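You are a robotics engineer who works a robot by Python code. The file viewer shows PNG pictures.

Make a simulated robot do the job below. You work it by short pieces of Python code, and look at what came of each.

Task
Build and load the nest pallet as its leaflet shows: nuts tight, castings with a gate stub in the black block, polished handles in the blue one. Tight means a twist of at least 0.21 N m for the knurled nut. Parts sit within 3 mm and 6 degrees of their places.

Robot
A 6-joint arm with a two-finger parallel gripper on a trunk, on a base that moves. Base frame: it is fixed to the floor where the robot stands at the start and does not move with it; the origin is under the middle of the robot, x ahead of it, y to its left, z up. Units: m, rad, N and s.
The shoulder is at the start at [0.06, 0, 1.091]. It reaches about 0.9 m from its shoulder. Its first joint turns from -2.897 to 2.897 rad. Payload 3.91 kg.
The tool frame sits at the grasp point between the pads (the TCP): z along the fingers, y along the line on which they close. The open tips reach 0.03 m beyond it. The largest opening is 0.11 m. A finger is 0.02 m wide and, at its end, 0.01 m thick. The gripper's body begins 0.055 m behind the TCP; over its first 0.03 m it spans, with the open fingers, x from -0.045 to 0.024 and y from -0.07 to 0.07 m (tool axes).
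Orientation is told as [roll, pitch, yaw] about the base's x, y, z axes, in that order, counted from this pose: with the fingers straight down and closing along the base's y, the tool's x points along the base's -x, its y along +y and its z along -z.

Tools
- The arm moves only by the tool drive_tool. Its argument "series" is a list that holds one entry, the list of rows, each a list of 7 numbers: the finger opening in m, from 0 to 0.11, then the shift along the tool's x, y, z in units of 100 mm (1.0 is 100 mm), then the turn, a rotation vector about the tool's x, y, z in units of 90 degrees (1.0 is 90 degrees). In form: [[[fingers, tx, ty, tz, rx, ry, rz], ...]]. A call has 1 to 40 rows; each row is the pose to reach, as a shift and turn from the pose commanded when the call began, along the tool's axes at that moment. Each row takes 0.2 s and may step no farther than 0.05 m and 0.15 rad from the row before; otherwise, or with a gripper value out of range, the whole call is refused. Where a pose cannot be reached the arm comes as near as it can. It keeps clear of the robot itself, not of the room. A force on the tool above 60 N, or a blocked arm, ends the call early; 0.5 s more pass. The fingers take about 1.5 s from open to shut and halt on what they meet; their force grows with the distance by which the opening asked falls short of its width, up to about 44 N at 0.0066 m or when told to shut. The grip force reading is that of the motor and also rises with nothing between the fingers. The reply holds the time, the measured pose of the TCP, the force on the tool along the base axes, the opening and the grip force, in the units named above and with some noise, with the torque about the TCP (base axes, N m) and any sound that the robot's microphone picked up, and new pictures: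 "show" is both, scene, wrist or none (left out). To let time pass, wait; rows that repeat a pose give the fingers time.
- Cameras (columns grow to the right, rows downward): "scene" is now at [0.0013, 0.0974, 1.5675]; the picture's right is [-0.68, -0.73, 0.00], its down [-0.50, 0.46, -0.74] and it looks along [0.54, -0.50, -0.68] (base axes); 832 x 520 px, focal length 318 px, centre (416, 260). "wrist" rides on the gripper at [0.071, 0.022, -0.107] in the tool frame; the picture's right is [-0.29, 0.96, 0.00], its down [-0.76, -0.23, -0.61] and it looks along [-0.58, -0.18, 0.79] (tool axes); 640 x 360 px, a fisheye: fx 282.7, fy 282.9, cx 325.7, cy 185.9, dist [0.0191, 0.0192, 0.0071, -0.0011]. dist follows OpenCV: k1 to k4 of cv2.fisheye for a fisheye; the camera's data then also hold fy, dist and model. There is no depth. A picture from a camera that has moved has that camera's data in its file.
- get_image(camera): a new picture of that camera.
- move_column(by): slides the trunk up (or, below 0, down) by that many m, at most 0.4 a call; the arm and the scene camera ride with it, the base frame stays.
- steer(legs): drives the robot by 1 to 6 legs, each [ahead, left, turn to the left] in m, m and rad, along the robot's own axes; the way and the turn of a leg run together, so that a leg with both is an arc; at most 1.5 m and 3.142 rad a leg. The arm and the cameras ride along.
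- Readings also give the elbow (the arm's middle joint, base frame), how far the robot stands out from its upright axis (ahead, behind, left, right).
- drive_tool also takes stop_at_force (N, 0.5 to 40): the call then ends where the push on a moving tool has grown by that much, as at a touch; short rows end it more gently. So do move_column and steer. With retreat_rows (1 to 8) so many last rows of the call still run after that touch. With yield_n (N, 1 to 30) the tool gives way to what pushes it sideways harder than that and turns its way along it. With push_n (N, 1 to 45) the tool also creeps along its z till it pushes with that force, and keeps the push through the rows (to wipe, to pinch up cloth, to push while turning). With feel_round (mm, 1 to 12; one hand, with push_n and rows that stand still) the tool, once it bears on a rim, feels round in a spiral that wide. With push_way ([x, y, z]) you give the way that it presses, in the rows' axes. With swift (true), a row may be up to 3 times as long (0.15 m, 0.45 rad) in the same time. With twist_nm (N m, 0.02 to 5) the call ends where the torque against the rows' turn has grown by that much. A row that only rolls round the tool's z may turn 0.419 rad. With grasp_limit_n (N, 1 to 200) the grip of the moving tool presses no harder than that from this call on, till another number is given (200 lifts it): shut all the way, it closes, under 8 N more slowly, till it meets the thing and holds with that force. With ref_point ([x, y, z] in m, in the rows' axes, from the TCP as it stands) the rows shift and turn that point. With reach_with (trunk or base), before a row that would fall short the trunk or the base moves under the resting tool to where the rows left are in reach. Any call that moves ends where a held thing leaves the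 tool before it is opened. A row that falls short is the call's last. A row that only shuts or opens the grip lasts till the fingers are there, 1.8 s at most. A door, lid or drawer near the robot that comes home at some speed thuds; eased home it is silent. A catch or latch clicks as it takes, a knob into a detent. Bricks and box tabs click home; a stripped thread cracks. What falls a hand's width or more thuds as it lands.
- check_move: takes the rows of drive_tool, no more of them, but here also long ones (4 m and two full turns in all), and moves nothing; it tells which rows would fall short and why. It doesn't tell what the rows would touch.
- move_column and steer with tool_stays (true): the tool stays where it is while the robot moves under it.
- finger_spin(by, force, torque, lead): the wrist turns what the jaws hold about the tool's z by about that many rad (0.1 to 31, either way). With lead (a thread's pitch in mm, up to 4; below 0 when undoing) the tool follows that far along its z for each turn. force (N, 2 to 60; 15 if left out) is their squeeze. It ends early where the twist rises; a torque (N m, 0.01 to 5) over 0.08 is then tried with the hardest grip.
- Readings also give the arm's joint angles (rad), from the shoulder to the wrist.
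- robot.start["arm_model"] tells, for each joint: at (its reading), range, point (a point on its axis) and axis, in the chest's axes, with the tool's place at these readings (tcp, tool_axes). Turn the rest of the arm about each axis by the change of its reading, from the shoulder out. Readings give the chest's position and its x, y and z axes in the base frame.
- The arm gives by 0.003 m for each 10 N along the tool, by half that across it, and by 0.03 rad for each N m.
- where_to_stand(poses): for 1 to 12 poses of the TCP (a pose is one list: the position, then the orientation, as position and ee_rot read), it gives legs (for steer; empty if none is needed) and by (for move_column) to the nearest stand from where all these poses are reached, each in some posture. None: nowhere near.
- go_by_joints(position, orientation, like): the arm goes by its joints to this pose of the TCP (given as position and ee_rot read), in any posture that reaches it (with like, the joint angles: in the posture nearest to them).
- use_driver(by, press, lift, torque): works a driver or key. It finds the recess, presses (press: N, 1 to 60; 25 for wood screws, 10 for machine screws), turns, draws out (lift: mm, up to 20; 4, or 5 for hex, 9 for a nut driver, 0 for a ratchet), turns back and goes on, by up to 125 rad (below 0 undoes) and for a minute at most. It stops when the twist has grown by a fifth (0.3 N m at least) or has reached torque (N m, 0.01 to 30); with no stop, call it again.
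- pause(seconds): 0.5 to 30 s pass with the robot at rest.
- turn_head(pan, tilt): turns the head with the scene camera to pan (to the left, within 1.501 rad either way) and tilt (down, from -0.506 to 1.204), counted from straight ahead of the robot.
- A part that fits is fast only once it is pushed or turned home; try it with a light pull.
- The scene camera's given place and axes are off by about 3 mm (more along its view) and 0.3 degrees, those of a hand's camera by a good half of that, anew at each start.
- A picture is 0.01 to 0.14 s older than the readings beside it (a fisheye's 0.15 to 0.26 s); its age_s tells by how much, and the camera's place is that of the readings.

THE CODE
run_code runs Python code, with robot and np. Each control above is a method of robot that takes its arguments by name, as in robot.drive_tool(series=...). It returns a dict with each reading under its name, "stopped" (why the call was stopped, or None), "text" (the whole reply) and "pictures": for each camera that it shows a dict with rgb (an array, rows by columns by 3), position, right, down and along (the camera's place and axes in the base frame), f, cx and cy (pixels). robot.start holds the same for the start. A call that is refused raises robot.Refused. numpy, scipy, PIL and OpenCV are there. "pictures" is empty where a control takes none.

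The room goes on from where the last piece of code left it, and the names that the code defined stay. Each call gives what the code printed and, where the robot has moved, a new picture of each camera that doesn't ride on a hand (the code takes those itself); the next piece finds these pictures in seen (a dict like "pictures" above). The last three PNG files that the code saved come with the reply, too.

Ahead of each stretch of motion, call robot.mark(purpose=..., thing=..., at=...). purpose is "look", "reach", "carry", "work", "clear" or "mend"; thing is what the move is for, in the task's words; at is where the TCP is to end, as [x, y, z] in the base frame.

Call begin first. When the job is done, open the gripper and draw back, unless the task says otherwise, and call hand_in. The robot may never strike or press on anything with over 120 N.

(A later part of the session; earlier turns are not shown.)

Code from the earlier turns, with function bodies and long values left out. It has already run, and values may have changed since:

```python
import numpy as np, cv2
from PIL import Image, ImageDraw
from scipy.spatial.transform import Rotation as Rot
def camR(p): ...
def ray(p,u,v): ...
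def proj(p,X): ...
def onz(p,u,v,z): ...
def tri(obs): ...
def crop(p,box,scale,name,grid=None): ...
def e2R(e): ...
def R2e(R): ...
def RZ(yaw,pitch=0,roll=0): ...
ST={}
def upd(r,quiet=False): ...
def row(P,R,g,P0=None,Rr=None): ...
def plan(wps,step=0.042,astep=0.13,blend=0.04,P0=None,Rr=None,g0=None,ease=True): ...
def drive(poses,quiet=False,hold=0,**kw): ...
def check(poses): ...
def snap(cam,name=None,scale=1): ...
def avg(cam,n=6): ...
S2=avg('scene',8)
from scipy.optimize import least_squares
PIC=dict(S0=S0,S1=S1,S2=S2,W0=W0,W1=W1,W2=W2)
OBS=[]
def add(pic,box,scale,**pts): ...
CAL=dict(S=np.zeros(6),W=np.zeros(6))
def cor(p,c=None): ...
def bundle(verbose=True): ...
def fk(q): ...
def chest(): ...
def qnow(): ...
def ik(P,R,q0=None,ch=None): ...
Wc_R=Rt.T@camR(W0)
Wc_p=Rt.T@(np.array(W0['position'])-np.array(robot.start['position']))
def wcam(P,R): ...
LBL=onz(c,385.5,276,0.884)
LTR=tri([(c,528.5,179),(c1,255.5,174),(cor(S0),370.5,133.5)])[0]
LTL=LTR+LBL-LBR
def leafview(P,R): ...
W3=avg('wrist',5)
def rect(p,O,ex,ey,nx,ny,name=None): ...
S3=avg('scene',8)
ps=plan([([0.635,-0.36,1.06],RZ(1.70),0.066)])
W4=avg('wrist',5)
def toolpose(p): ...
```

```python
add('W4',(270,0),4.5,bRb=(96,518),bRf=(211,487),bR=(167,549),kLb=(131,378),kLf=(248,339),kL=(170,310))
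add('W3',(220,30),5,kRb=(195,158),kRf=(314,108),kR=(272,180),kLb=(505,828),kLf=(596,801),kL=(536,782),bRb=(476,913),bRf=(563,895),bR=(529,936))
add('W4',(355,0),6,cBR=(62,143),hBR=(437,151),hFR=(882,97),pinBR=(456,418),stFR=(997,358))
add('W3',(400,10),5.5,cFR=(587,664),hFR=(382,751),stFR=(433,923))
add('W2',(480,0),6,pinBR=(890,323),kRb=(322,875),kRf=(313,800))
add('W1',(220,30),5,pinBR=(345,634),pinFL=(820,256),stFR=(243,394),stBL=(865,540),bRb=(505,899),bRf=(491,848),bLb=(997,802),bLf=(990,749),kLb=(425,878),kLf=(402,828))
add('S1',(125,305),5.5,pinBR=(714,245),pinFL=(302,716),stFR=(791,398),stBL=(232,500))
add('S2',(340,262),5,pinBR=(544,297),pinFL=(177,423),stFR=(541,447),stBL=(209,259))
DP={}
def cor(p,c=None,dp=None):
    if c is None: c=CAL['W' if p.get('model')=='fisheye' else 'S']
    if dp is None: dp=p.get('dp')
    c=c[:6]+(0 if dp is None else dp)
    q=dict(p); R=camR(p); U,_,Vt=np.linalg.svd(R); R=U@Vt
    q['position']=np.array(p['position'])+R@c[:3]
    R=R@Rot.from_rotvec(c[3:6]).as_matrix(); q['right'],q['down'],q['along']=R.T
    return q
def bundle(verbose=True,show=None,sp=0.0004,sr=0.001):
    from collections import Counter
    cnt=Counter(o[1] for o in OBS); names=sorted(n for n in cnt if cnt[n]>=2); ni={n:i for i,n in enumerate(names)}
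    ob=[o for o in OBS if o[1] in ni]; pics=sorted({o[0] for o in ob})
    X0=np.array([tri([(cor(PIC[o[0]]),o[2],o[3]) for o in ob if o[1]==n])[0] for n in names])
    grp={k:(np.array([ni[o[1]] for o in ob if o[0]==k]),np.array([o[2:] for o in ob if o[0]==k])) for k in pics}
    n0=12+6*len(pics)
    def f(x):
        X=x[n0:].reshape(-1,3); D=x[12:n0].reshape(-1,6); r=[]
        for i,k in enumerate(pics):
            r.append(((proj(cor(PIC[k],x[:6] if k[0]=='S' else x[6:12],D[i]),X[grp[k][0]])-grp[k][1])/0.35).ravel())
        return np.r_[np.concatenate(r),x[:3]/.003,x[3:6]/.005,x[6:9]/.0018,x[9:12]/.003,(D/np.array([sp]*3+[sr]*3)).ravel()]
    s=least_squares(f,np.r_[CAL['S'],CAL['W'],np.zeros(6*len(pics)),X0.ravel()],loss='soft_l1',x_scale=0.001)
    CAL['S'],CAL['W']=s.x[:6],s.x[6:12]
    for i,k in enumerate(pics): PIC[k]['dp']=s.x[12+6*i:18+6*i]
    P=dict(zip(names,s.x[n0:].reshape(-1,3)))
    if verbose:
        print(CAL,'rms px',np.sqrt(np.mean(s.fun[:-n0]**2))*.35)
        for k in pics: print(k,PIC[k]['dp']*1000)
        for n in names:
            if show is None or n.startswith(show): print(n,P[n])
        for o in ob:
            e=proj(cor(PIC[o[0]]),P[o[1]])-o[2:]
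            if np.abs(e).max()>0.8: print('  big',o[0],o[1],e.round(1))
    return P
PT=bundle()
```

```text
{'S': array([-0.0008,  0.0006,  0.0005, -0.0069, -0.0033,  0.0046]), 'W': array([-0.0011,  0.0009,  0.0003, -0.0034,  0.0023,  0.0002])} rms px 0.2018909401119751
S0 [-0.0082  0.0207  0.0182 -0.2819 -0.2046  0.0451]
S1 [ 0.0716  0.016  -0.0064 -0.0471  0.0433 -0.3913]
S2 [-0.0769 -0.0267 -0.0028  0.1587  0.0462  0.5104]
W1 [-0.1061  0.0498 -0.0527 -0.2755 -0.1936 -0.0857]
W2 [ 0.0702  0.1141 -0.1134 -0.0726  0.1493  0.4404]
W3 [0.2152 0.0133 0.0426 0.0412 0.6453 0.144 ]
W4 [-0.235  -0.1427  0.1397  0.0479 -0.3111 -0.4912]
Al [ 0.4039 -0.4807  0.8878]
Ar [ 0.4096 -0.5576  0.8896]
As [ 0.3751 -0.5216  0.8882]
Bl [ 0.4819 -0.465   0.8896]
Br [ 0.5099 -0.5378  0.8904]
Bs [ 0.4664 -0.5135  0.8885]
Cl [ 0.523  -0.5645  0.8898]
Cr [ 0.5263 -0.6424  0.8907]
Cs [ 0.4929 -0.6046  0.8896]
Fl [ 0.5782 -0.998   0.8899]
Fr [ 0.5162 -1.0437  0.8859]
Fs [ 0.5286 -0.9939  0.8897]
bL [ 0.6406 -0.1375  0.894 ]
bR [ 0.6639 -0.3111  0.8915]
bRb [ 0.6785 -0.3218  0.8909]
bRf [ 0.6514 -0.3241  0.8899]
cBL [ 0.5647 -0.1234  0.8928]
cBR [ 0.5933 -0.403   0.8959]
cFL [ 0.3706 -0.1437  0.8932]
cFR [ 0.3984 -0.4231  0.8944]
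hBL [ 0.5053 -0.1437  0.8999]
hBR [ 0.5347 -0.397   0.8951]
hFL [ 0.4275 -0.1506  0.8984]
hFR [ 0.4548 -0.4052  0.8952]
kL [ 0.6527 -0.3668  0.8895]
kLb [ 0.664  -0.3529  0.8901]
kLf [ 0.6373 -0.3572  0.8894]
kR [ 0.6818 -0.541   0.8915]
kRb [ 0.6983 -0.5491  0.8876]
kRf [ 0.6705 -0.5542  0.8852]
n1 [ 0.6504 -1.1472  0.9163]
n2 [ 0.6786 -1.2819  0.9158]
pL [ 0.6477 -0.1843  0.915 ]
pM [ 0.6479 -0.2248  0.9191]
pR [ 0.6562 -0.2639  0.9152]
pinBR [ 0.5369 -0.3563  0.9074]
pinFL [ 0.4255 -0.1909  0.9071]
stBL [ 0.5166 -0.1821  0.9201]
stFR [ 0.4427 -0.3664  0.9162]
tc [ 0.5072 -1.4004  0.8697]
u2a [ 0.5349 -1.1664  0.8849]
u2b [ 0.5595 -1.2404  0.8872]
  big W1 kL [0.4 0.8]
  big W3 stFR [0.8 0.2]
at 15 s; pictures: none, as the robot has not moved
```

```python
def blendpose(P1,R1,P2,R2,a):
    return P1+a*(P2-P1), R1@Rot.from_rotvec(a*Rot.from_matrix(R1.T@R2).as_rotvec()).as_matrix()
def drive(poses,quiet=False,hold=0,a=0.35,**kw):
    poses=list(poses)+[poses[-1]]*hold
    P0,Rr=ST['P'],ST['R']
    while poses:
        ch=poses[:40];poses=poses[40:]
        k=dict(kw)
        if poses: k.pop('show',None)
        r=robot.drive_tool(series=[[row(P,R,g,P0,Rr) for P,R,g in ch]],**k)
        ST['g']=ch[-1][2]; P0,Rr=np.array(ch[-1][0]),ch[-1][1]
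        upd(r,quiet or bool(poses))
        if r['stopped']: break
    ST['mP'],ST['mR']=ST['P'],ST['R']
    if not r['stopped'] and np.linalg.norm(P0-ST['P'])<0.006 and not any(k in kw for k in('push_n','yield_n','twist_nm','reach_with')):
        ST['P'],ST['R']=blendpose(P0,Rr,ST['mP'],ST['mR'],a)
    return r
def shot(name,cam='wrist',n=5,save=None):
    p=avg(cam,n); PIC[name]=p
    if save: Image.fromarray(p['rgb']).resize((p['rgb'].shape[1]*2,p['rgb'].shape[0]*2),Image.BICUBIC).save(save)
    if cam=='wrist':
        P,R=toolpose(p); print(name,'tool by camera',P,R2e(R))
    return p
thB=0.1334; cB=np.array([0.6523,-0.2243])
r=drive(plan([([0.650,-0.26,1.02],None,None),([cB[0]+0.002,cB[1]-0.015,0.985],RZ(thB+np.pi/2),0.062)]))
W5=shot('W5',save='a.png')
_=rect(W5,LTL+(LBL-LTL)*0.5,(LTR-LTL)*0.55,(LBL-LTL)*0.5,1200,770,'b.png')
crop(W5,(220,0,420,240),4,'c.png',10)
```

```text
t 16.6 pos [0.6534, -0.2393, 0.9857] rot [-0.001, -0.001, 1.704] F [-0.1, 0.4, -0.7] T [0.01, -0.01, -0.02] w 0.0619 gf 0.1 stop None
    joint angles: [-0.307, 1.196, 0.0, 0.468, 0.002, 1.477, -1.239]
    joints allow a turn about the tool's z of: [4.189, -1.745]
W5 tool by camera [ 0.6554 -0.2387  0.986 ] [-0.0012 -0.0013  1.7035]
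at 17 s; pictures: scene, a.png, b.png, c.png
```

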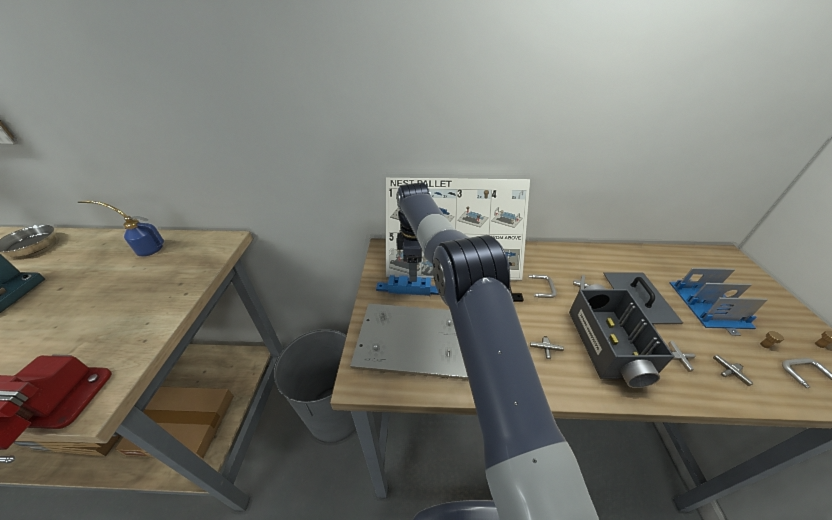

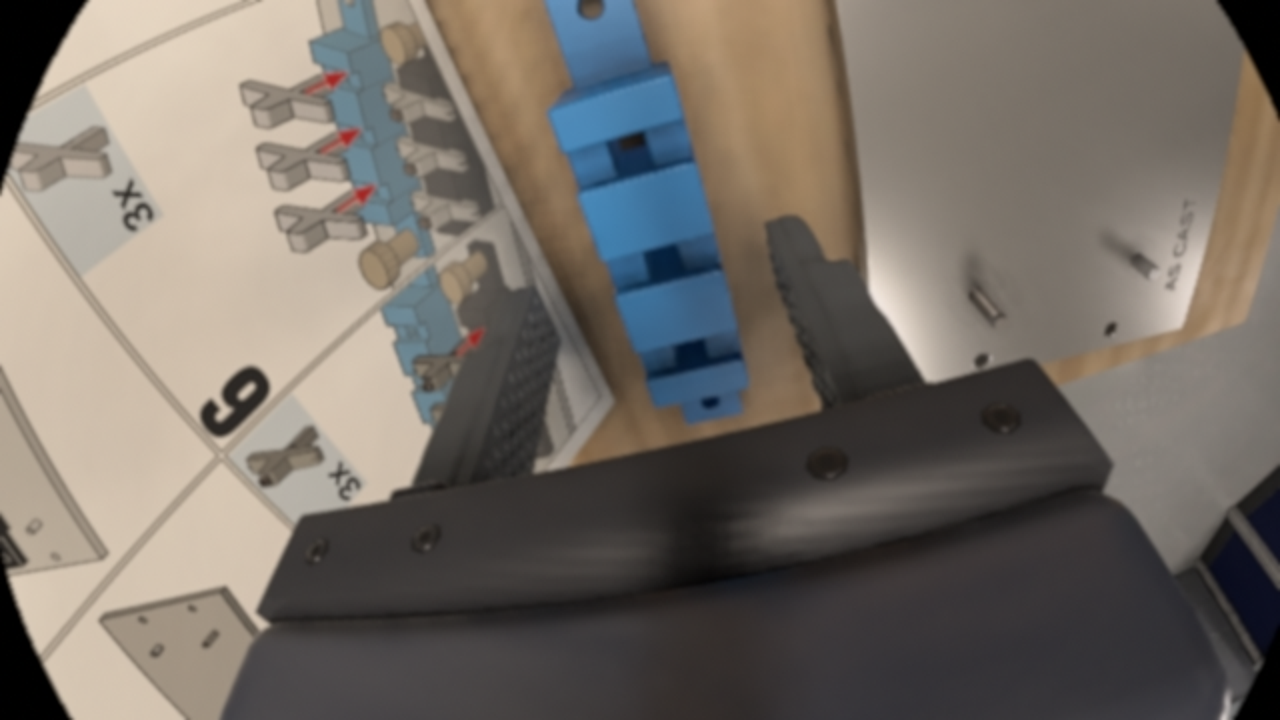

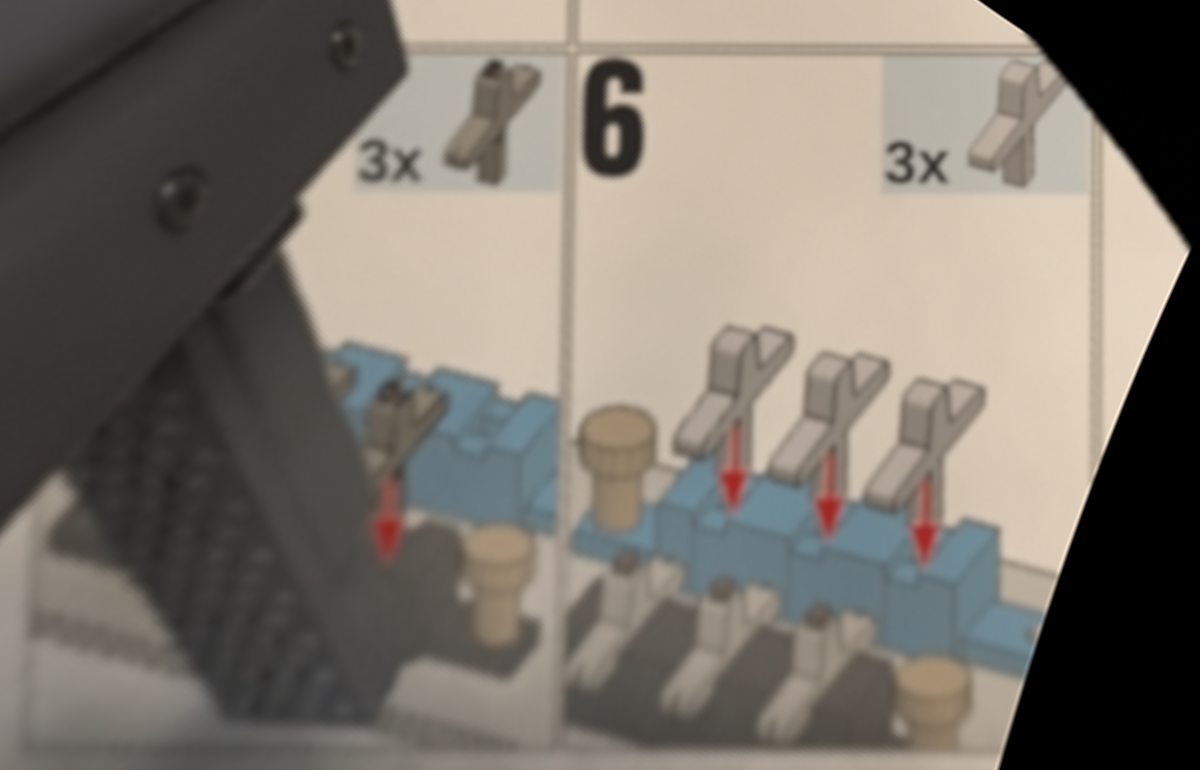

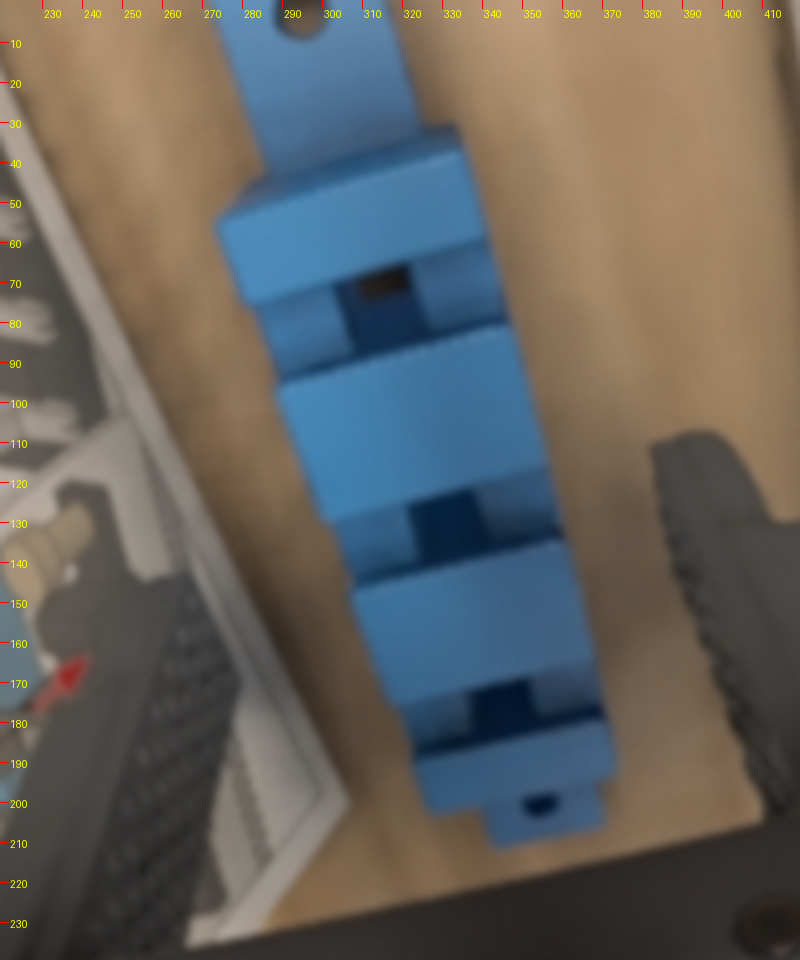

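```python
add('W5',(220,0),4,bTRb=(216,223),bTRf=(464,148),bTLb=(431,816),bTLf=(618,775),bLb=(495,851),bLf=(607,826),bR=(301,15))
add('W4',(270,0),4.5,bTRb=(118,723),bTRf=(284,681))
add('W1',(220,30),5,bTRb=(605,943),bTRf=(586,863),bTLb=(918,880),bTLf=(912,800))
crop(W5,(470,100,620,200),8,'a.png',10)
```

```text
at 17 s; pictures: a.png
```

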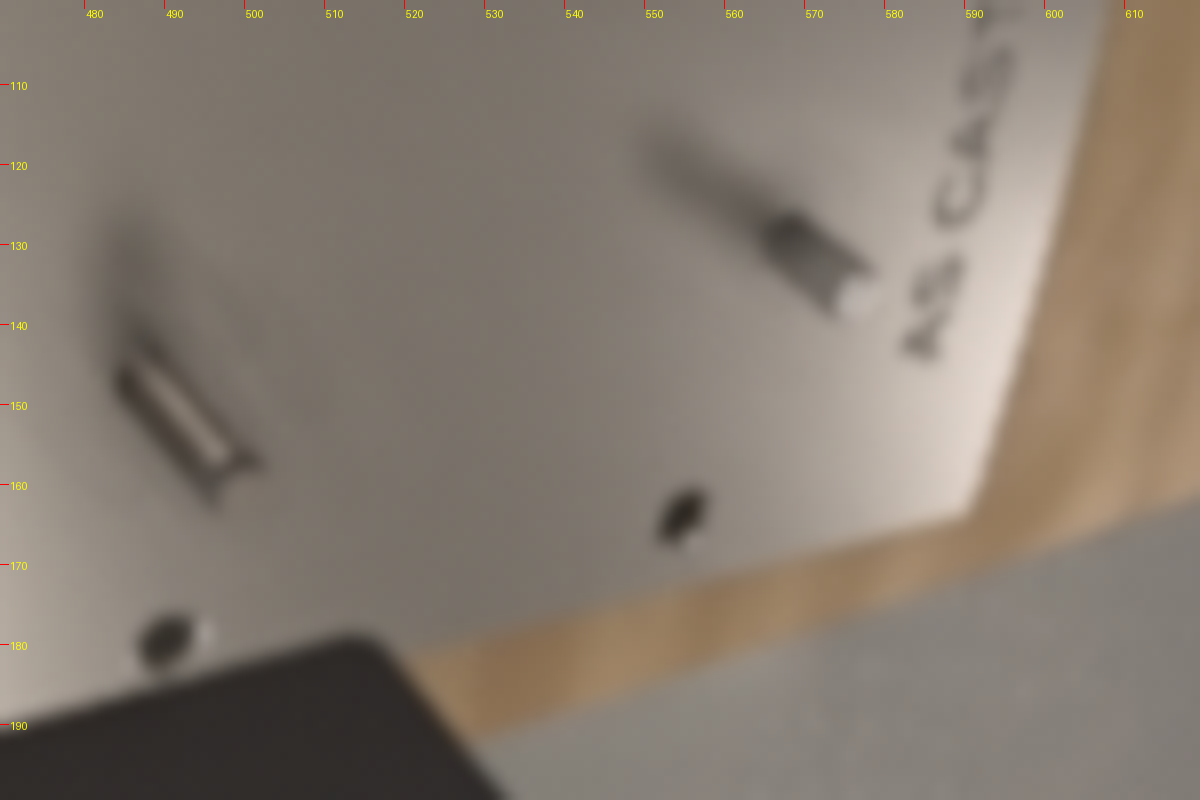

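```python
add('W5',(470,100),8,hBL=(172,641),hFL=(686,521),cFL=(970,516),pinFL=(856,300),stBL=(243,490))
PT=bundle(show=('b','c','h','k','pin','st'),sp=0.0007,sr=0.0012)
c=cor(W5)
print('stud base',onz(c,470+138/8-.5,100+372/8-.5,0.895),'pin base',onz(c,470+783/8-.5,100+238/8-.5,0.895))
c=cor(W4)
print('stud base',onz(c,355+928/6-.5,323/6-.5,0.895),'pin base',onz(c,355+428/6-.5,390/6-.5,0.895))
for k in ('hBL','hFL','hBR','hFR','cFL','cFR','cBL','cBR'):
    print(k,[ (o[0],onz(cor(PIC[o[0]]),o[2],o[3],0.895)[:2]) for o in OBS if o[1]==k and o[0][0]=='W'])
```

```text
{'S': array([-0.0016,  0.0001,  0.0005, -0.0075, -0.0025,  0.0041]), 'W': array([-0.0005,  0.0008,  0.0004, -0.0028,  0.0014, -0.0002])} rms px 0.21125386112126388
S0 [-0.0253  0.0343  0.048  -0.268  -0.281   0.0155]
S1 [ 0.1473  0.0181 -0.0564 -0.0598  0.0007 -0.4099]
S2 [-0.2036 -0.0447  0.0344  0.082   0.1469  0.6277]
W1 [-0.1869  0.2725 -0.1638 -0.385  -0.1525  0.2709]
W2 [ 0.0731  0.2613 -0.3277 -0.06    0.0681  0.5225]
W3 [ 0.2112  0.1171  0.1602 -0.032   0.3431  0.2451]
W4 [-0.5564 -0.1829  0.3996 -0.0826 -0.2873 -0.4284]
W5 [ 0.2828 -0.3768  0.0063  0.2156  0.2371 -0.7025]
bL [ 0.6411 -0.1372  0.8931]
bLb [ 0.656  -0.1219  0.8902]
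bLf [ 0.6283 -0.1268  0.8915]
bR [ 0.6637 -0.3111  0.8913]
bRb [ 0.6785 -0.3219  0.8907]
bRf [ 0.6514 -0.3242  0.8897]
bTLb [ 0.666  -0.1604  0.9188]
bTLf [ 0.6272 -0.1639  0.9174]
bTRb [ 0.6794 -0.2829  0.9198]
bTRf [ 0.6408 -0.2871  0.9176]
cBL [ 0.5651 -0.1231  0.892 ]
cBR [ 0.5933 -0.403   0.8957]
cFL [ 0.3699 -0.1441  0.8953]
cFR [ 0.3984 -0.423   0.8941]
hBL [ 0.5077 -0.1425  0.8954]
hBR [ 0.5347 -0.397   0.8949]
hFL [ 0.4285 -0.15    0.8957]
hFR [ 0.4549 -0.4052  0.8948]
kL [ 0.6526 -0.3668  0.8893]
kLb [ 0.6639 -0.3529  0.8899]
kLf [ 0.6373 -0.3573  0.8892]
kR [ 0.6817 -0.541   0.8914]
kRb [ 0.6981 -0.5491  0.8874]
kRf [ 0.6703 -0.5542  0.8851]
pinBR [ 0.5369 -0.3563  0.9071]
pinFL [ 0.4252 -0.1907  0.9081]
stBL [ 0.5183 -0.1809  0.9177]
stFR [ 0.4428 -0.3663  0.9158]
stud base [ 0.5198 -0.1817  0.895 ] pin base [ 0.4265 -0.1914  0.895 ]
stud base [ 0.443  -0.3665  0.895 ] pin base [ 0.5375 -0.3579  0.895 ]
hBL [('W1', array([ 0.5079, -0.1427])), ('W5', array([ 0.5075, -0.1424]))]
hFL [('W1', array([ 0.4287, -0.1498])), ('W5', array([ 0.4279, -0.15  ]))]
hBR [('W1', array([ 0.5346, -0.3968])), ('W2', array([ 0.5348, -0.3977])), ('W4', array([ 0.5347, -0.3971]))]
hFR [('W1', array([ 0.4547, -0.4051])), ('W4', array([ 0.4552, -0.4054])), ('W3', array([ 0.4545, -0.4053]))]
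cFL [('W1', array([ 0.3701, -0.143 ])), ('W5', array([ 0.3693, -0.1437]))]
cFR [('W1', array([ 0.3981, -0.4225])), ('W3', array([ 0.3989, -0.4236]))]
cBL [('W1', array([ 0.5632, -0.1241]))]
cBR [('W1', array([ 0.5942, -0.4035])), ('W4', array([ 0.5932, -0.4029]))]
at 17 s; pictures: none, as the robot has not moved
```

```python
thB=0.116; cB=np.array([0.6533,-0.2237])
def U(th): return np.array([np.cos(th),np.sin(th),0.])
def Wd(th): return np.array([-np.sin(th),np.cos(th),0.])
Z=np.array([0,0,1.])
gB=np.r_[cB,0.922]-0.021*Wd(thB); RB=RZ(thB+np.pi/2)
robot.mark(purpose='reach',thing='blue block',at=list(map(float,gB)))
ps=plan([(gB+0.035*Z,RB,0.055),(gB,RB,0.055)],step=0.02)
r=drive(ps+[(gB,RB,0.055)])
W6a=shot('W6a',n=2)
r=drive([(gB,RB,0.0)],hold=1)
W6=shot('W6',save='a.png')
```

```text
t 17.9 pos [0.6566, -0.2432, 0.9473] rot [0.014, -0.009, 1.695] F [3.0, -0.6, 44.1] T [-0.17, 1.29, 0.0] w 0.0546 gf 0.1 stop None
    joint angles: [-0.297, 1.257, 0.0, 0.468, 0.014, 1.428, -1.243]
    joints allow a turn about the tool's z of: [4.189, -1.745]
W6a tool by camera [ 0.656  -0.2437  0.9475] [ 0.014  -0.0085  1.6961]
t 18.7 pos [0.6575, -0.2432, 0.947] rot [0.026, -0.009, 1.694] F [2.4, -0.1, 7.4] T [-0.02, 0.23, 0.0] w 0.049 gf 0.3 stop stopped in row 2: the force on the tool passed its limit at 70 N (the readings are from after the stop); the commanded pose is now the measured one
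    joint angles: [-0.295, 1.258, 0.0, 0.456, 0.017, 1.447, -1.243]
    joints allow a turn about the tool's z of: [4.189, -1.745]
    stops so far: 1, the hardest at 70 N
    stopped in row 2: the force on the tool passed its limit at 70 N (the readings are from after the stop); the commanded pose is now the measured one
W6 tool by camera [ 0.6583 -0.2434  0.9471] [ 0.0198 -0.0085  1.6925]
at 19 s; hardest force stop 70 N; pictures: scene, a.png
```

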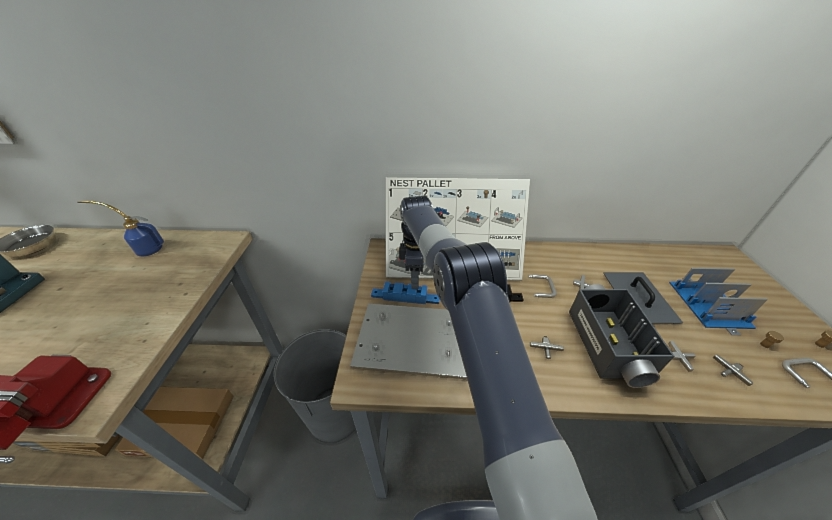

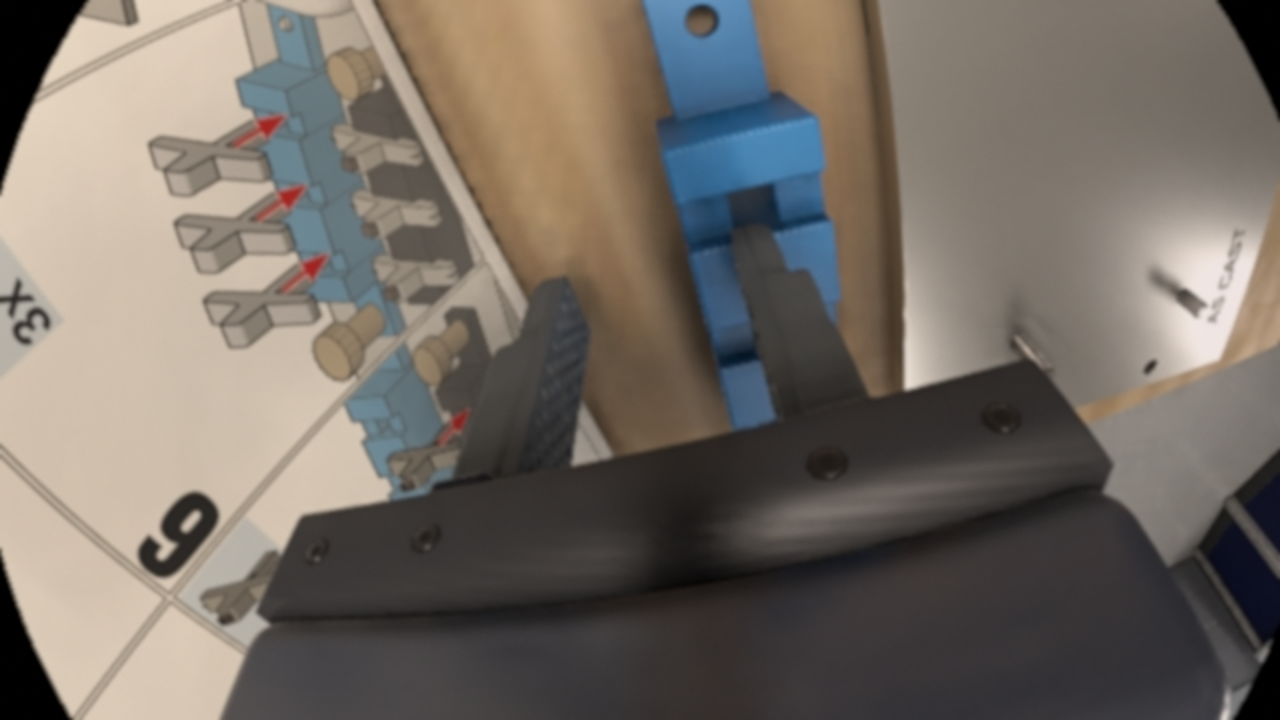

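```python
S4=shot('S4','scene',6)
a=crop(S2,(345,170,545,320),4,'a.png',10); b=crop(S4,(345,170,545,320),4,'b.png',10)
M=Image.new('RGB',(1600,600)); M.paste(a,(0,0)); M.paste(b,(800,0)); M.save('a.png')
Image.fromarray(W6a['rgb']).resize((1280,720),Image.BICUBIC).save('b.png')
print('ear hole now',onz(cor(W6),702/2-.5,20/2-.5,0.891))
print([ (np.round(p[0],4),round(p[2],4)) for p in ps])
print(ST['r']['text'])
# leaflet rectified from both views, to see if it moved
A=rect(W5,LTL+(LBL-LTL)*0.5,(LTR-LTL)*0.55,(LBL-LTL)*0.55,700,490);B=rect(W6,LTL+(LBL-LTL)*0.5,(LTR-LTL)*0.55,(LBL-LTL)*0.55,700,490)
Image.fromarray(np.hstack([A,B])).save('c.png')
```

```text
ear hole now [ 0.6321 -0.3067  0.891 ]
[(array([ 0.6546, -0.2411,  0.9757]), np.float64(0.0596)), (array([ 0.6555, -0.2438,  0.9582]), np.float64(0.0553)), (array([ 0.6557, -0.2446,  0.9406]), np.float64(0.055)), (array([ 0.6557, -0.2446,  0.9282]), np.float64(0.055)), (array([ 0.6557, -0.2446,  0.922 ]), np.float64(0.055))]
time_s: 18.7
position: [0.6575, -0.2432, 0.947]
ee_rot: [0.026, -0.009, 1.694]
ft_force: [2.4, -0.1, 7.4]
torque: [-0.02, 0.23, 0.0]
grip_width: 0.049
gripper_force: 0.3
joint angles: [-0.295, 1.258, 0.0, 0.456, 0.017, 1.447, -1.243]
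elbow: [0.3657, -0.3892, 1.2306]
joints allow a turn about the tool's z of: [4.189, -1.745]
trunk travel left (down, up): [-0.532, 0.058]
robot x, y, heading: [0.003, -0.547, 0.154]
stands out: [0.752, 0.296, 0.296, 0.296]
chest position: [0.0055, -0.5436, 1.0889]
chest axes: [[0.9876, 0.1567, -0.0011], [-0.1567, 0.9876, -0.0007], [0.001, 0.0009, 1.0]]
head pan, tilt: [0.051, 0.702]
stops so far: 1, the hardest at 70 N
stopped in row 2: the force on the tool passed its limit at 70 N (the readings are from after the stop); the commanded pose is now the measured one
at 19 s; pictures: a.png, b.png, c.png
```

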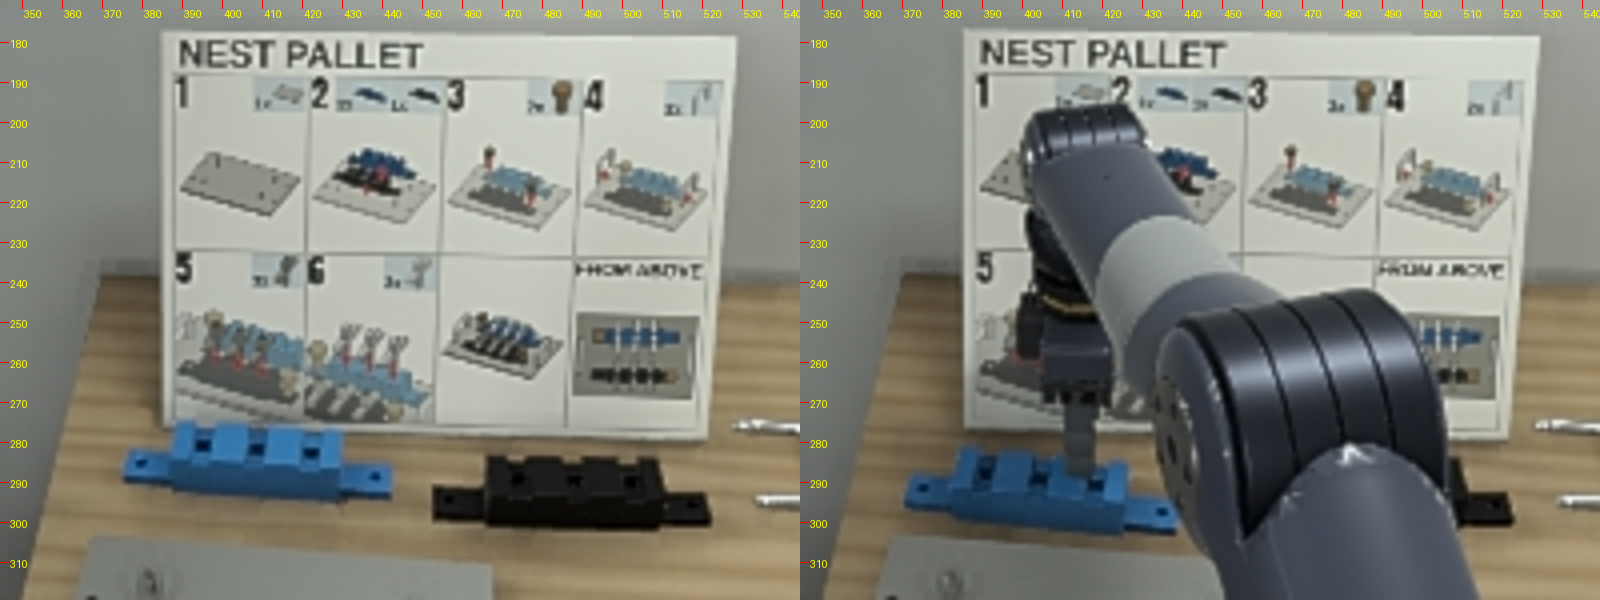

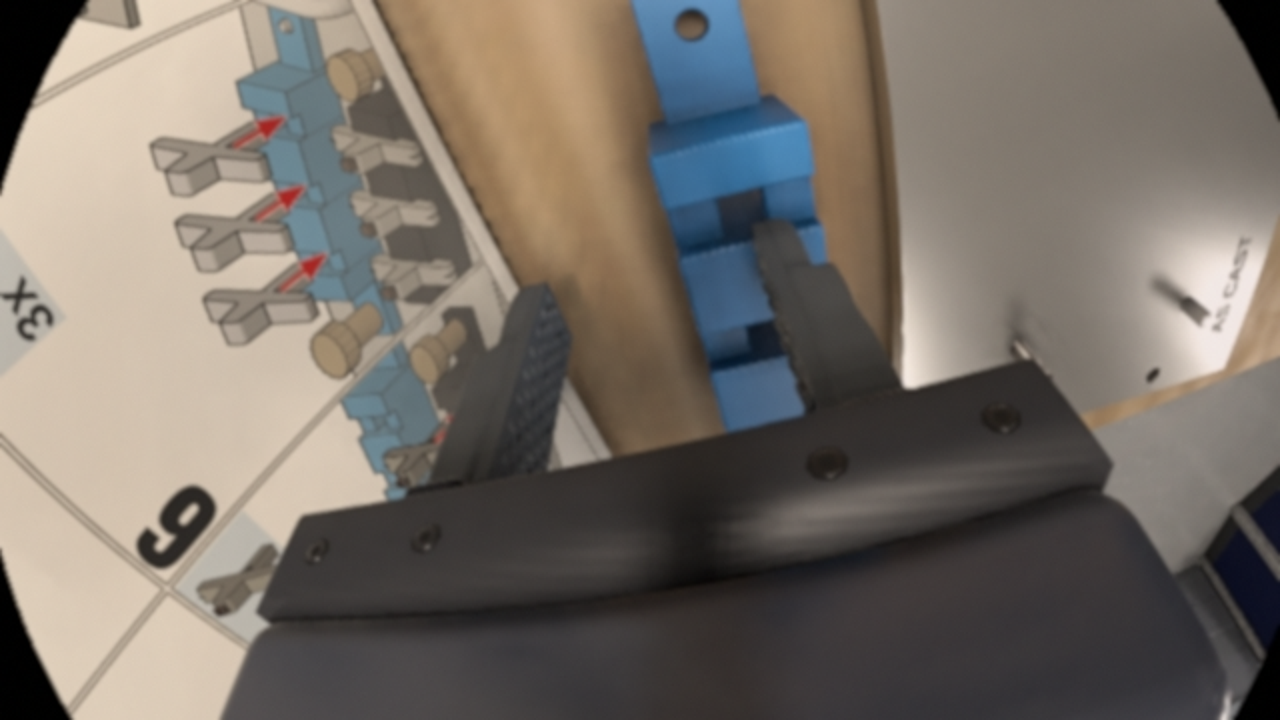

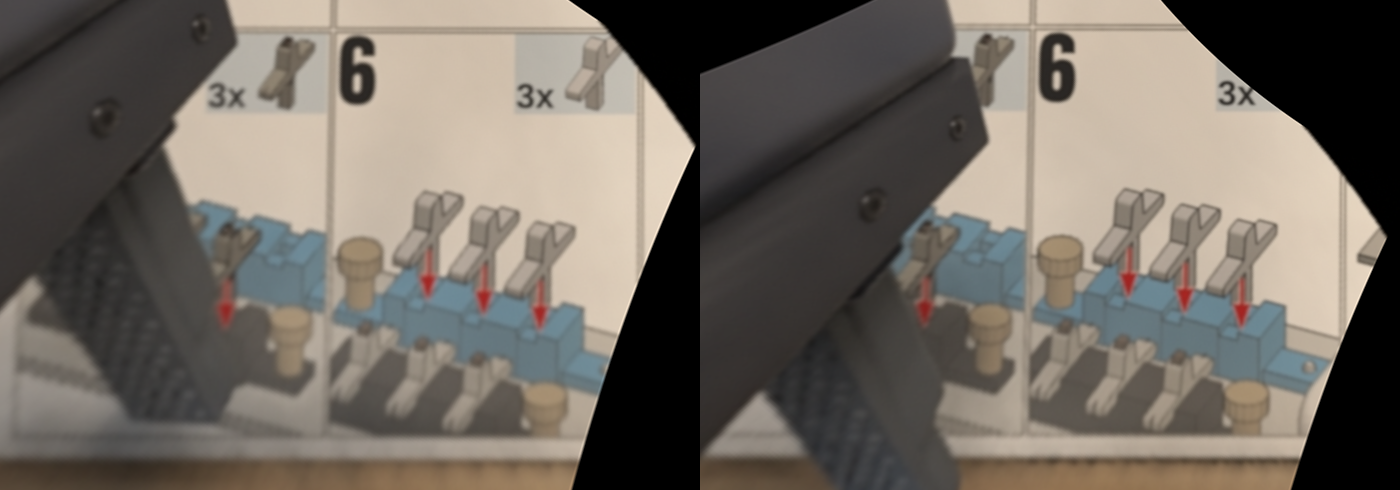

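```python
c=cor(W6)
h=onz(c,702/2-.5,20/2-.5,0.891)
print(onz(c,659/2-.5,140/2-.5,0.9185),onz(c,820/2-.5,117/2-.5,0.9185))
g=np.r_[h[:2],0]+0.067*Wd(0.116)
print(g)
robot.mark(purpose='mend',thing='blue block',at=[float(g[0]),float(g[1]),0.962])
P=ST['P']
ps=[(P+0.008*Z,RB,0.052),(P+0.016*Z-0.004*U(thB),RB,0.06),(np.r_[(P[:2]+g[:2])/2,0.965],RB,0.066),(np.r_[g[:2],0.963],RB,0.066)]
r=drive(ps)
W7=shot('W7',save='a.png')
crop(W7,(230,0,430,240),4,'c.png',10)
```

```text
[ 0.6491 -0.2814  0.9185] [ 0.6094 -0.2818  0.9185]
[ 0.6244 -0.2401  0.    ]
t 20.0 pos [0.6219, -0.2406, 0.9592] rot [-0.01, 0.0, 1.687] F [0.2, 0.1, -0.1] T [0.01, 0.02, 0.02] w 0.0658 gf 0.1 stop None
    joint angles: [-0.33, 1.107, 0.0, 0.726, -0.003, 1.3, -1.197]
    joints allow a turn about the tool's z of: [4.189, -1.745]
    stops so far: 1, the hardest at 70 N
W7 tool by camera [ 0.6227 -0.2387  0.9604] [-0.0096  0.0017  1.6872]
at 20 s; pictures: scene, a.png, c.png
```

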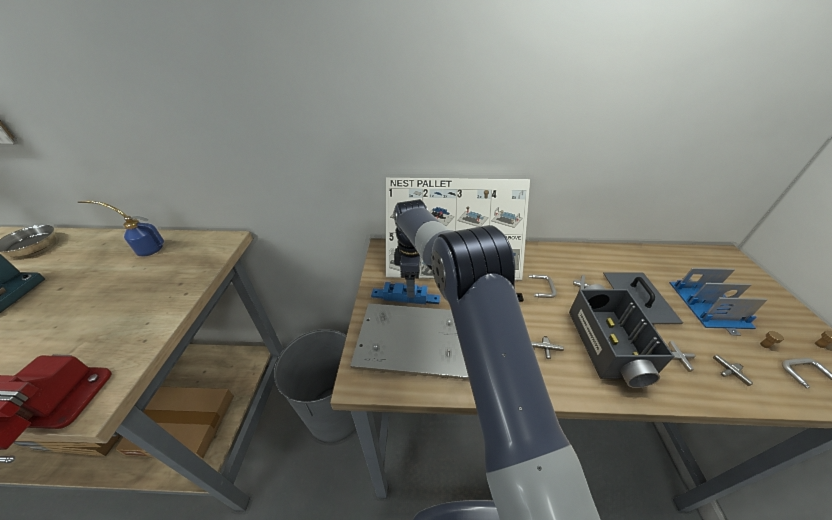

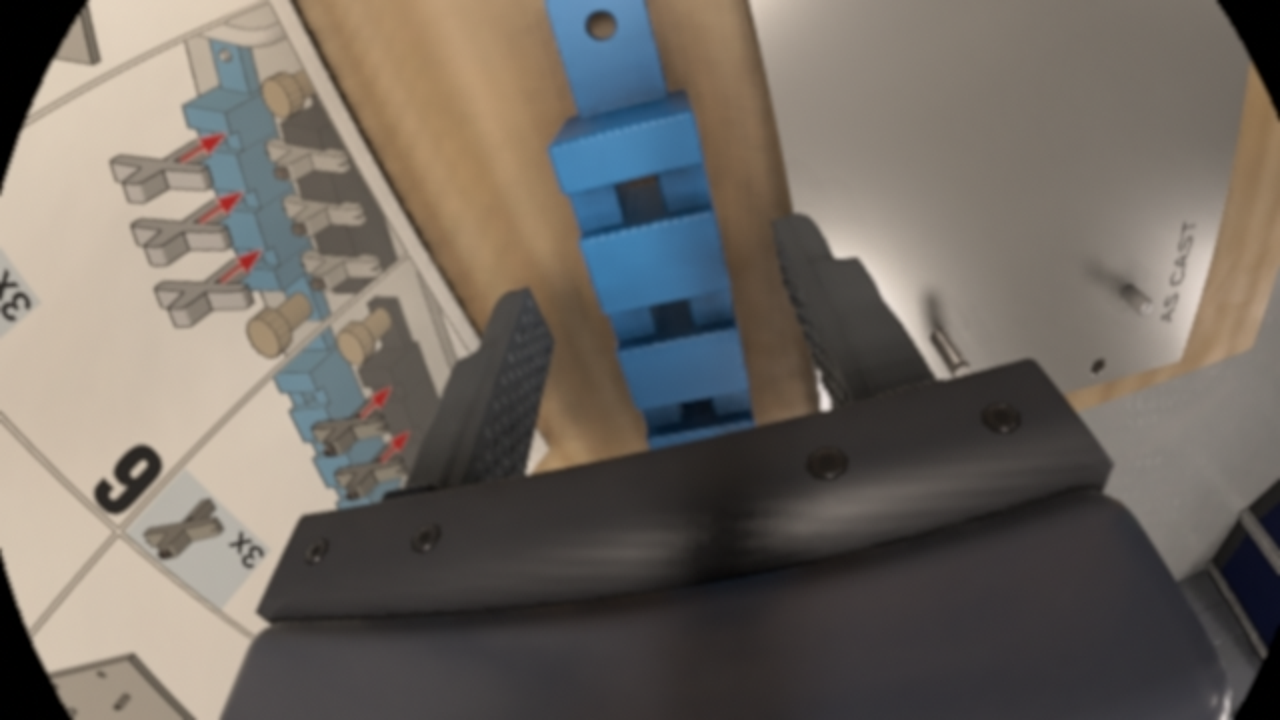

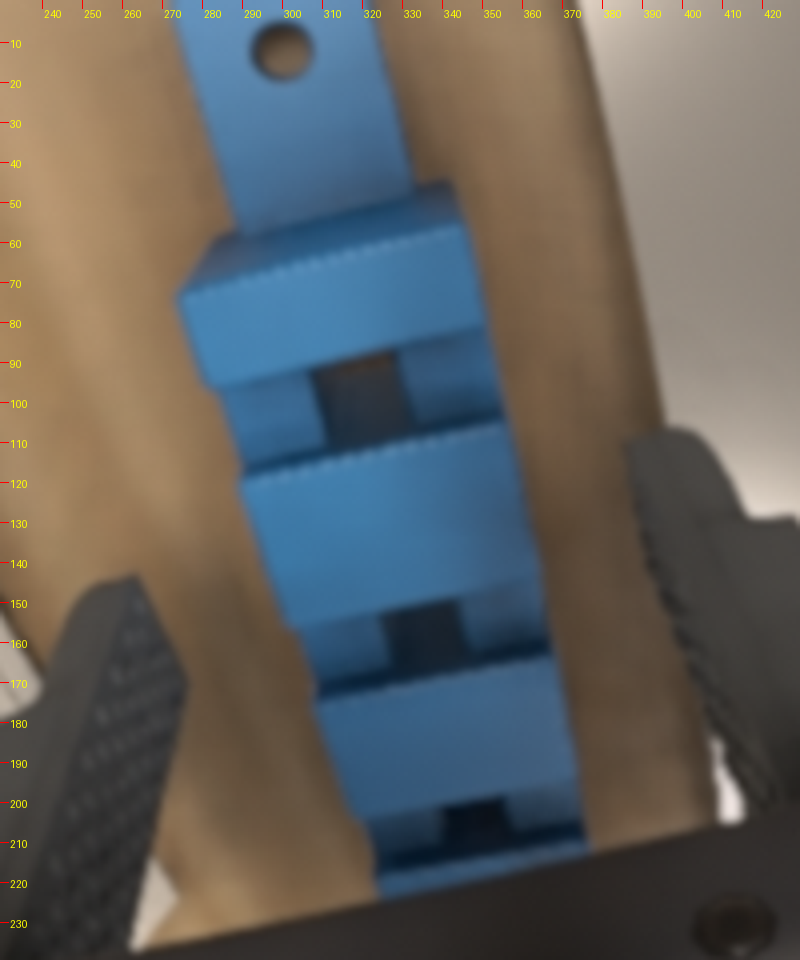

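```python
def pts_on(p,box,scale,z,L):
    c=cor(p); return np.array([onz(c,box[0]+x/scale-.5,box[1]+y/scale-.5,z) for x,y in L])
bk=pts_on(W7,(230,0),4,0.9185,[(177,294),(208,390),(240,483),(290,630),(315,703),(355,820),(373,875)])
fr=pts_on(W7,(230,0),4,0.9185,[(462,223),(484,324),(505,418),(542,577),(552,655),(578,778),(588,835)])
h=pts_on(W7,(230,0),4,0.8905,[(282,50)])[0]
mid=(bk+fr)/2; print(mid,np.linalg.norm(bk-fr,axis=1),h)
d=np.linalg.svd(mid[:,:2]-mid[:,:2].mean(0))[2][0]; d*=np.sign(d[1]); thB=np.arctan2(-d[0],d[1]); cB=(mid[3]+mid[4])/2
print(thB,cB,(mid-cB)@Wd(thB),(h-cB)@Wd(thB),(h-cB)@U(thB))
print(ST['P'],R2e(ST['R']))
```

```text
[[ 0.6245 -0.2785  0.9185]
 [ 0.6237 -0.2643  0.9185]
 [ 0.6227 -0.2498  0.9185]
 [ 0.6207 -0.2238  0.9185]
 [ 0.6202 -0.2095  0.9185]
 [ 0.6183 -0.1837  0.9185]
 [ 0.6175 -0.17    0.9185]] [0.0388 0.0389 0.0389 0.0396 0.0389 0.0396 0.0398] [ 0.6262 -0.3052  0.8905]
0.06535391072996366 [ 0.6204 -0.2167  0.9185] [-0.062  -0.0477 -0.0332 -0.0071  0.0071  0.0331  0.0467] -0.08867353920495248 -3.520607668048081e-05
[ 0.6235 -0.2403  0.9617] [-0.0035 -0.      1.6869]
at 20 s; pictures: none, as the robot has not moved
```

```python
def free(r,lim=4): return (not r['stopped']) and np.linalg.norm(r['ft_force'])<lim
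gB=np.r_[cB[:2],0.928]-0.021*Wd(thB); RB=RZ(thB+np.pi/2)
robot.mark(purpose='reach',thing='blue block',at=list(map(float,gB)))
ps=plan([(gB+0.022*Z,RB,0.057),(gB,RB,0.057)],step=0.008,blend=0.005,ease=False)
r=drive(ps,stop_at_force=8)
if free(r):
    r=drive([(gB,RB,0.0)],hold=1)
W8=shot('W8',save='a.png')
crop(W8,(230,0,430,240),4,'c.png',10)
```

```text
t 21.8 pos [0.6221, -0.2363, 0.9266] rot [-0.009, 0.004, 1.638] F [-0.3, 0.5, -0.4] T [-0.02, 0.0, 0.02] w 0.0565 gf 0.0 stop None
    joint angles: [-0.335, 1.155, 0.0, 0.733, -0.007, 1.248, -1.143]
    joints allow a turn about the tool's z of: [4.014, -1.745]
    stops so far: 1, the hardest at 70 N
t 22.7 pos [0.6221, -0.2365, 0.9267] rot [-0.006, 0.006, 1.638] F [0.2, -0.3, 0.8] T [0.01, -0.05, -0.03] w 0.0394 gf 44.5 stop None
    joint angles: [-0.335, 1.155, 0.0, 0.73, -0.007, 1.251, -1.143]
    joints allow a turn about the tool's z of: [4.014, -1.745]
    stops so far: 1, the hardest at 70 N
W8 tool by camera [ 0.6223 -0.2373  0.926 ] [-0.0041  0.0084  1.6391]
at 23 s; pictures: scene, a.png, c.png
```

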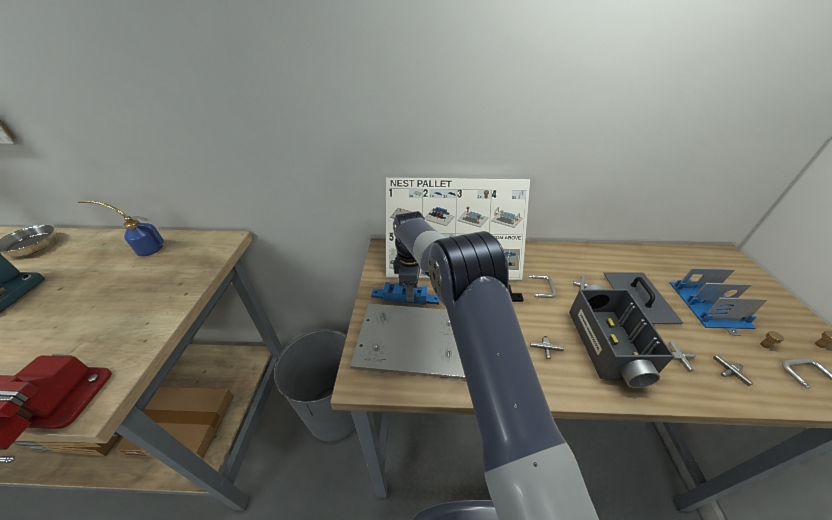

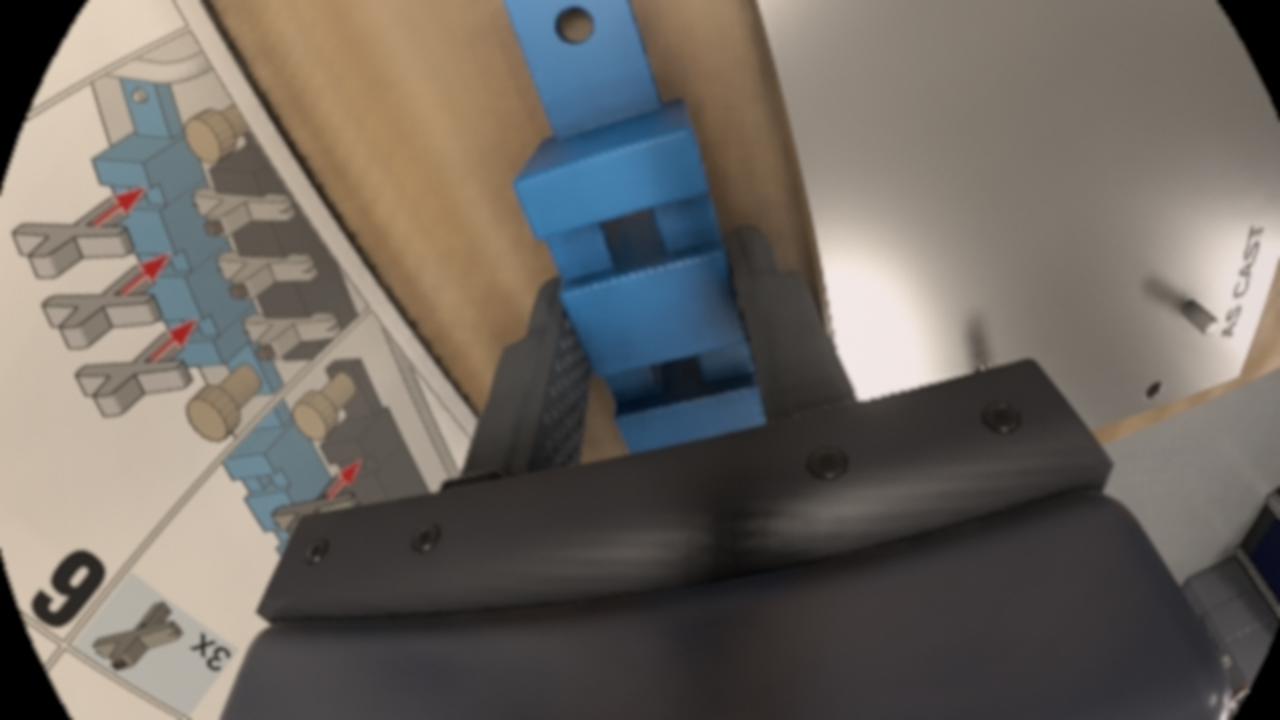

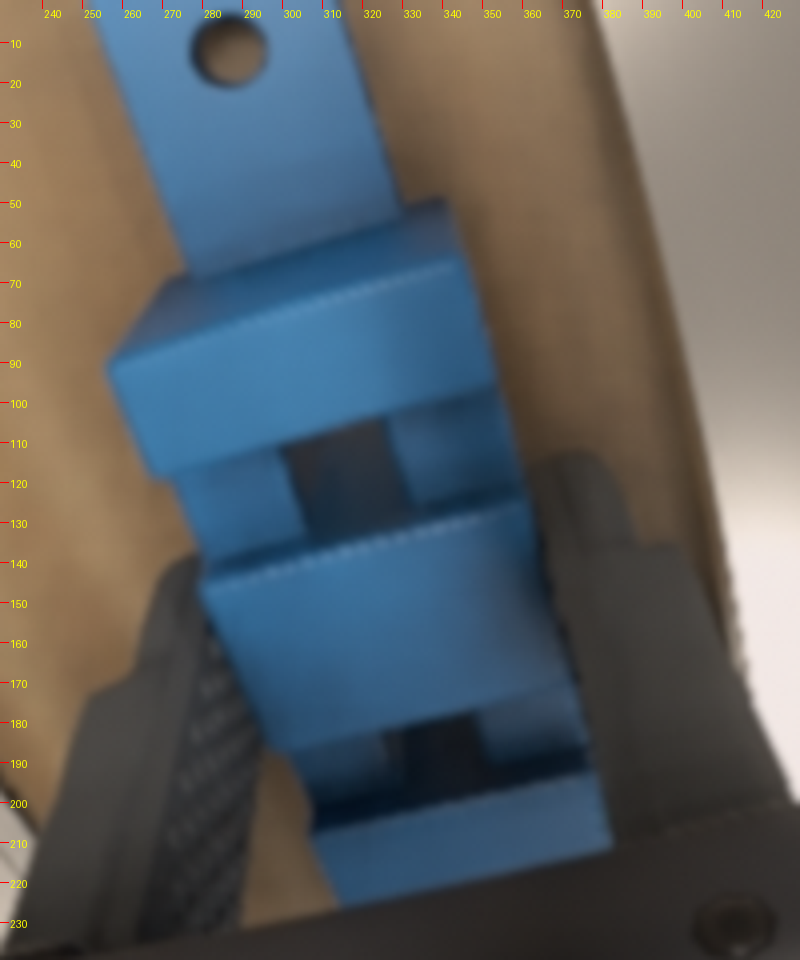

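```python
def tcam(p):
    """picture with its (corrected) camera placed in the tool frame"""
    q=dict(p); q['position']=Wc_p.copy(); q['right'],q['down'],q['along']=Wc_R.T; q['dp']=None; return cor(q)
def pts_tool(p,box,scale,z,L):
    c=tcam(p); return np.array([onz(c,box[0]+x/scale-.5,box[1]+y/scale-.5,z) for x,y in L])
zt=0.9265-0.9185
bk=pts_tool(W8,(230,0),4,zt,[(106,364),(153,480),(200,588),(272,752),(310,836)])
fr=pts_tool(W8,(230,0),4,zt,[(464,258),(497,378),(526,497),(568,680),(594,770)])
h=pts_tool(W8,(230,0),4,0.9265-0.8905,[(229,50),(190,50),(268,50)])
print((bk+fr)/2,np.linalg.norm(bk-fr,axis=1),h)
thP=0.103; cP=np.array([0.4814,-0.2737,0.895])
def plate(u,w,z=0): return cP+u*U(thP)+w*Wd(thP)+z*Z
# block in the hand, from its resting pose at the grip
Rg=ST['mR']; Pg=ST['mP']
Rblk=Rot.from_euler('z',R2e(Rg)[2]-np.pi/2).as_matrix()
hole_t=h[0]
Rpl=Rot.from_euler('z',thP).as_matrix()@Rblk.T@Rg
def tcp_for(X,R,pt): return np.asarray(X)-R@pt
tB=tcp_for(plate(0.047,-0.088,0.008),Rpl,hole_t)
print(tB,R2e(Rpl))
robot.mark(purpose='carry',thing='blue block',at=list(map(float,tB)))
P=ST['P']
ps=plan([(P+0.05*Z,None,0.0),(tB+0.04*Z,Rpl,0.0),(tB+0.031*Z,Rpl,0.0)],step=0.03,blend=0.02)
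r=drive(ps)
W9=shot('W9',save='a.png')
crop(W9,(230,0,430,240),4,'c.png',10)
```

```text
[[ 0.0425  0.0019  0.008 ]
 [ 0.0285  0.0017  0.008 ]
 [ 0.0139  0.0015  0.008 ]
 [-0.0117  0.0011  0.008 ]
 [-0.0269  0.0014  0.008 ]] [0.0392 0.0395 0.0393 0.039  0.0396] [[ 0.0691  0.0021  0.036 ]
 [ 0.0707 -0.0023  0.036 ]
 [ 0.0676  0.0065  0.036 ]]
[ 0.532  -0.2872  0.9386] [-0.006   0.006   1.6738]
t 24.5 pos [0.53, -0.286, 0.967] rot [-0.007, 0.005, 1.672] F [0.1, -0.1, -1.9] T [-0.03, 0.01, -0.02] w 0.0394 gf 44.5 stop None
    joint angles: [-0.337, 0.822, 0.0, 1.246, -0.009, 1.068, -1.173]
    joints allow a turn about the tool's z of: [4.189, -1.745]
    stops so far: 1, the hardest at 70 N
W9 tool by camera [ 0.53   -0.2861  0.9695] [-0.009   0.006   1.6718]
at 25 s; pictures: scene, a.png, c.png
```

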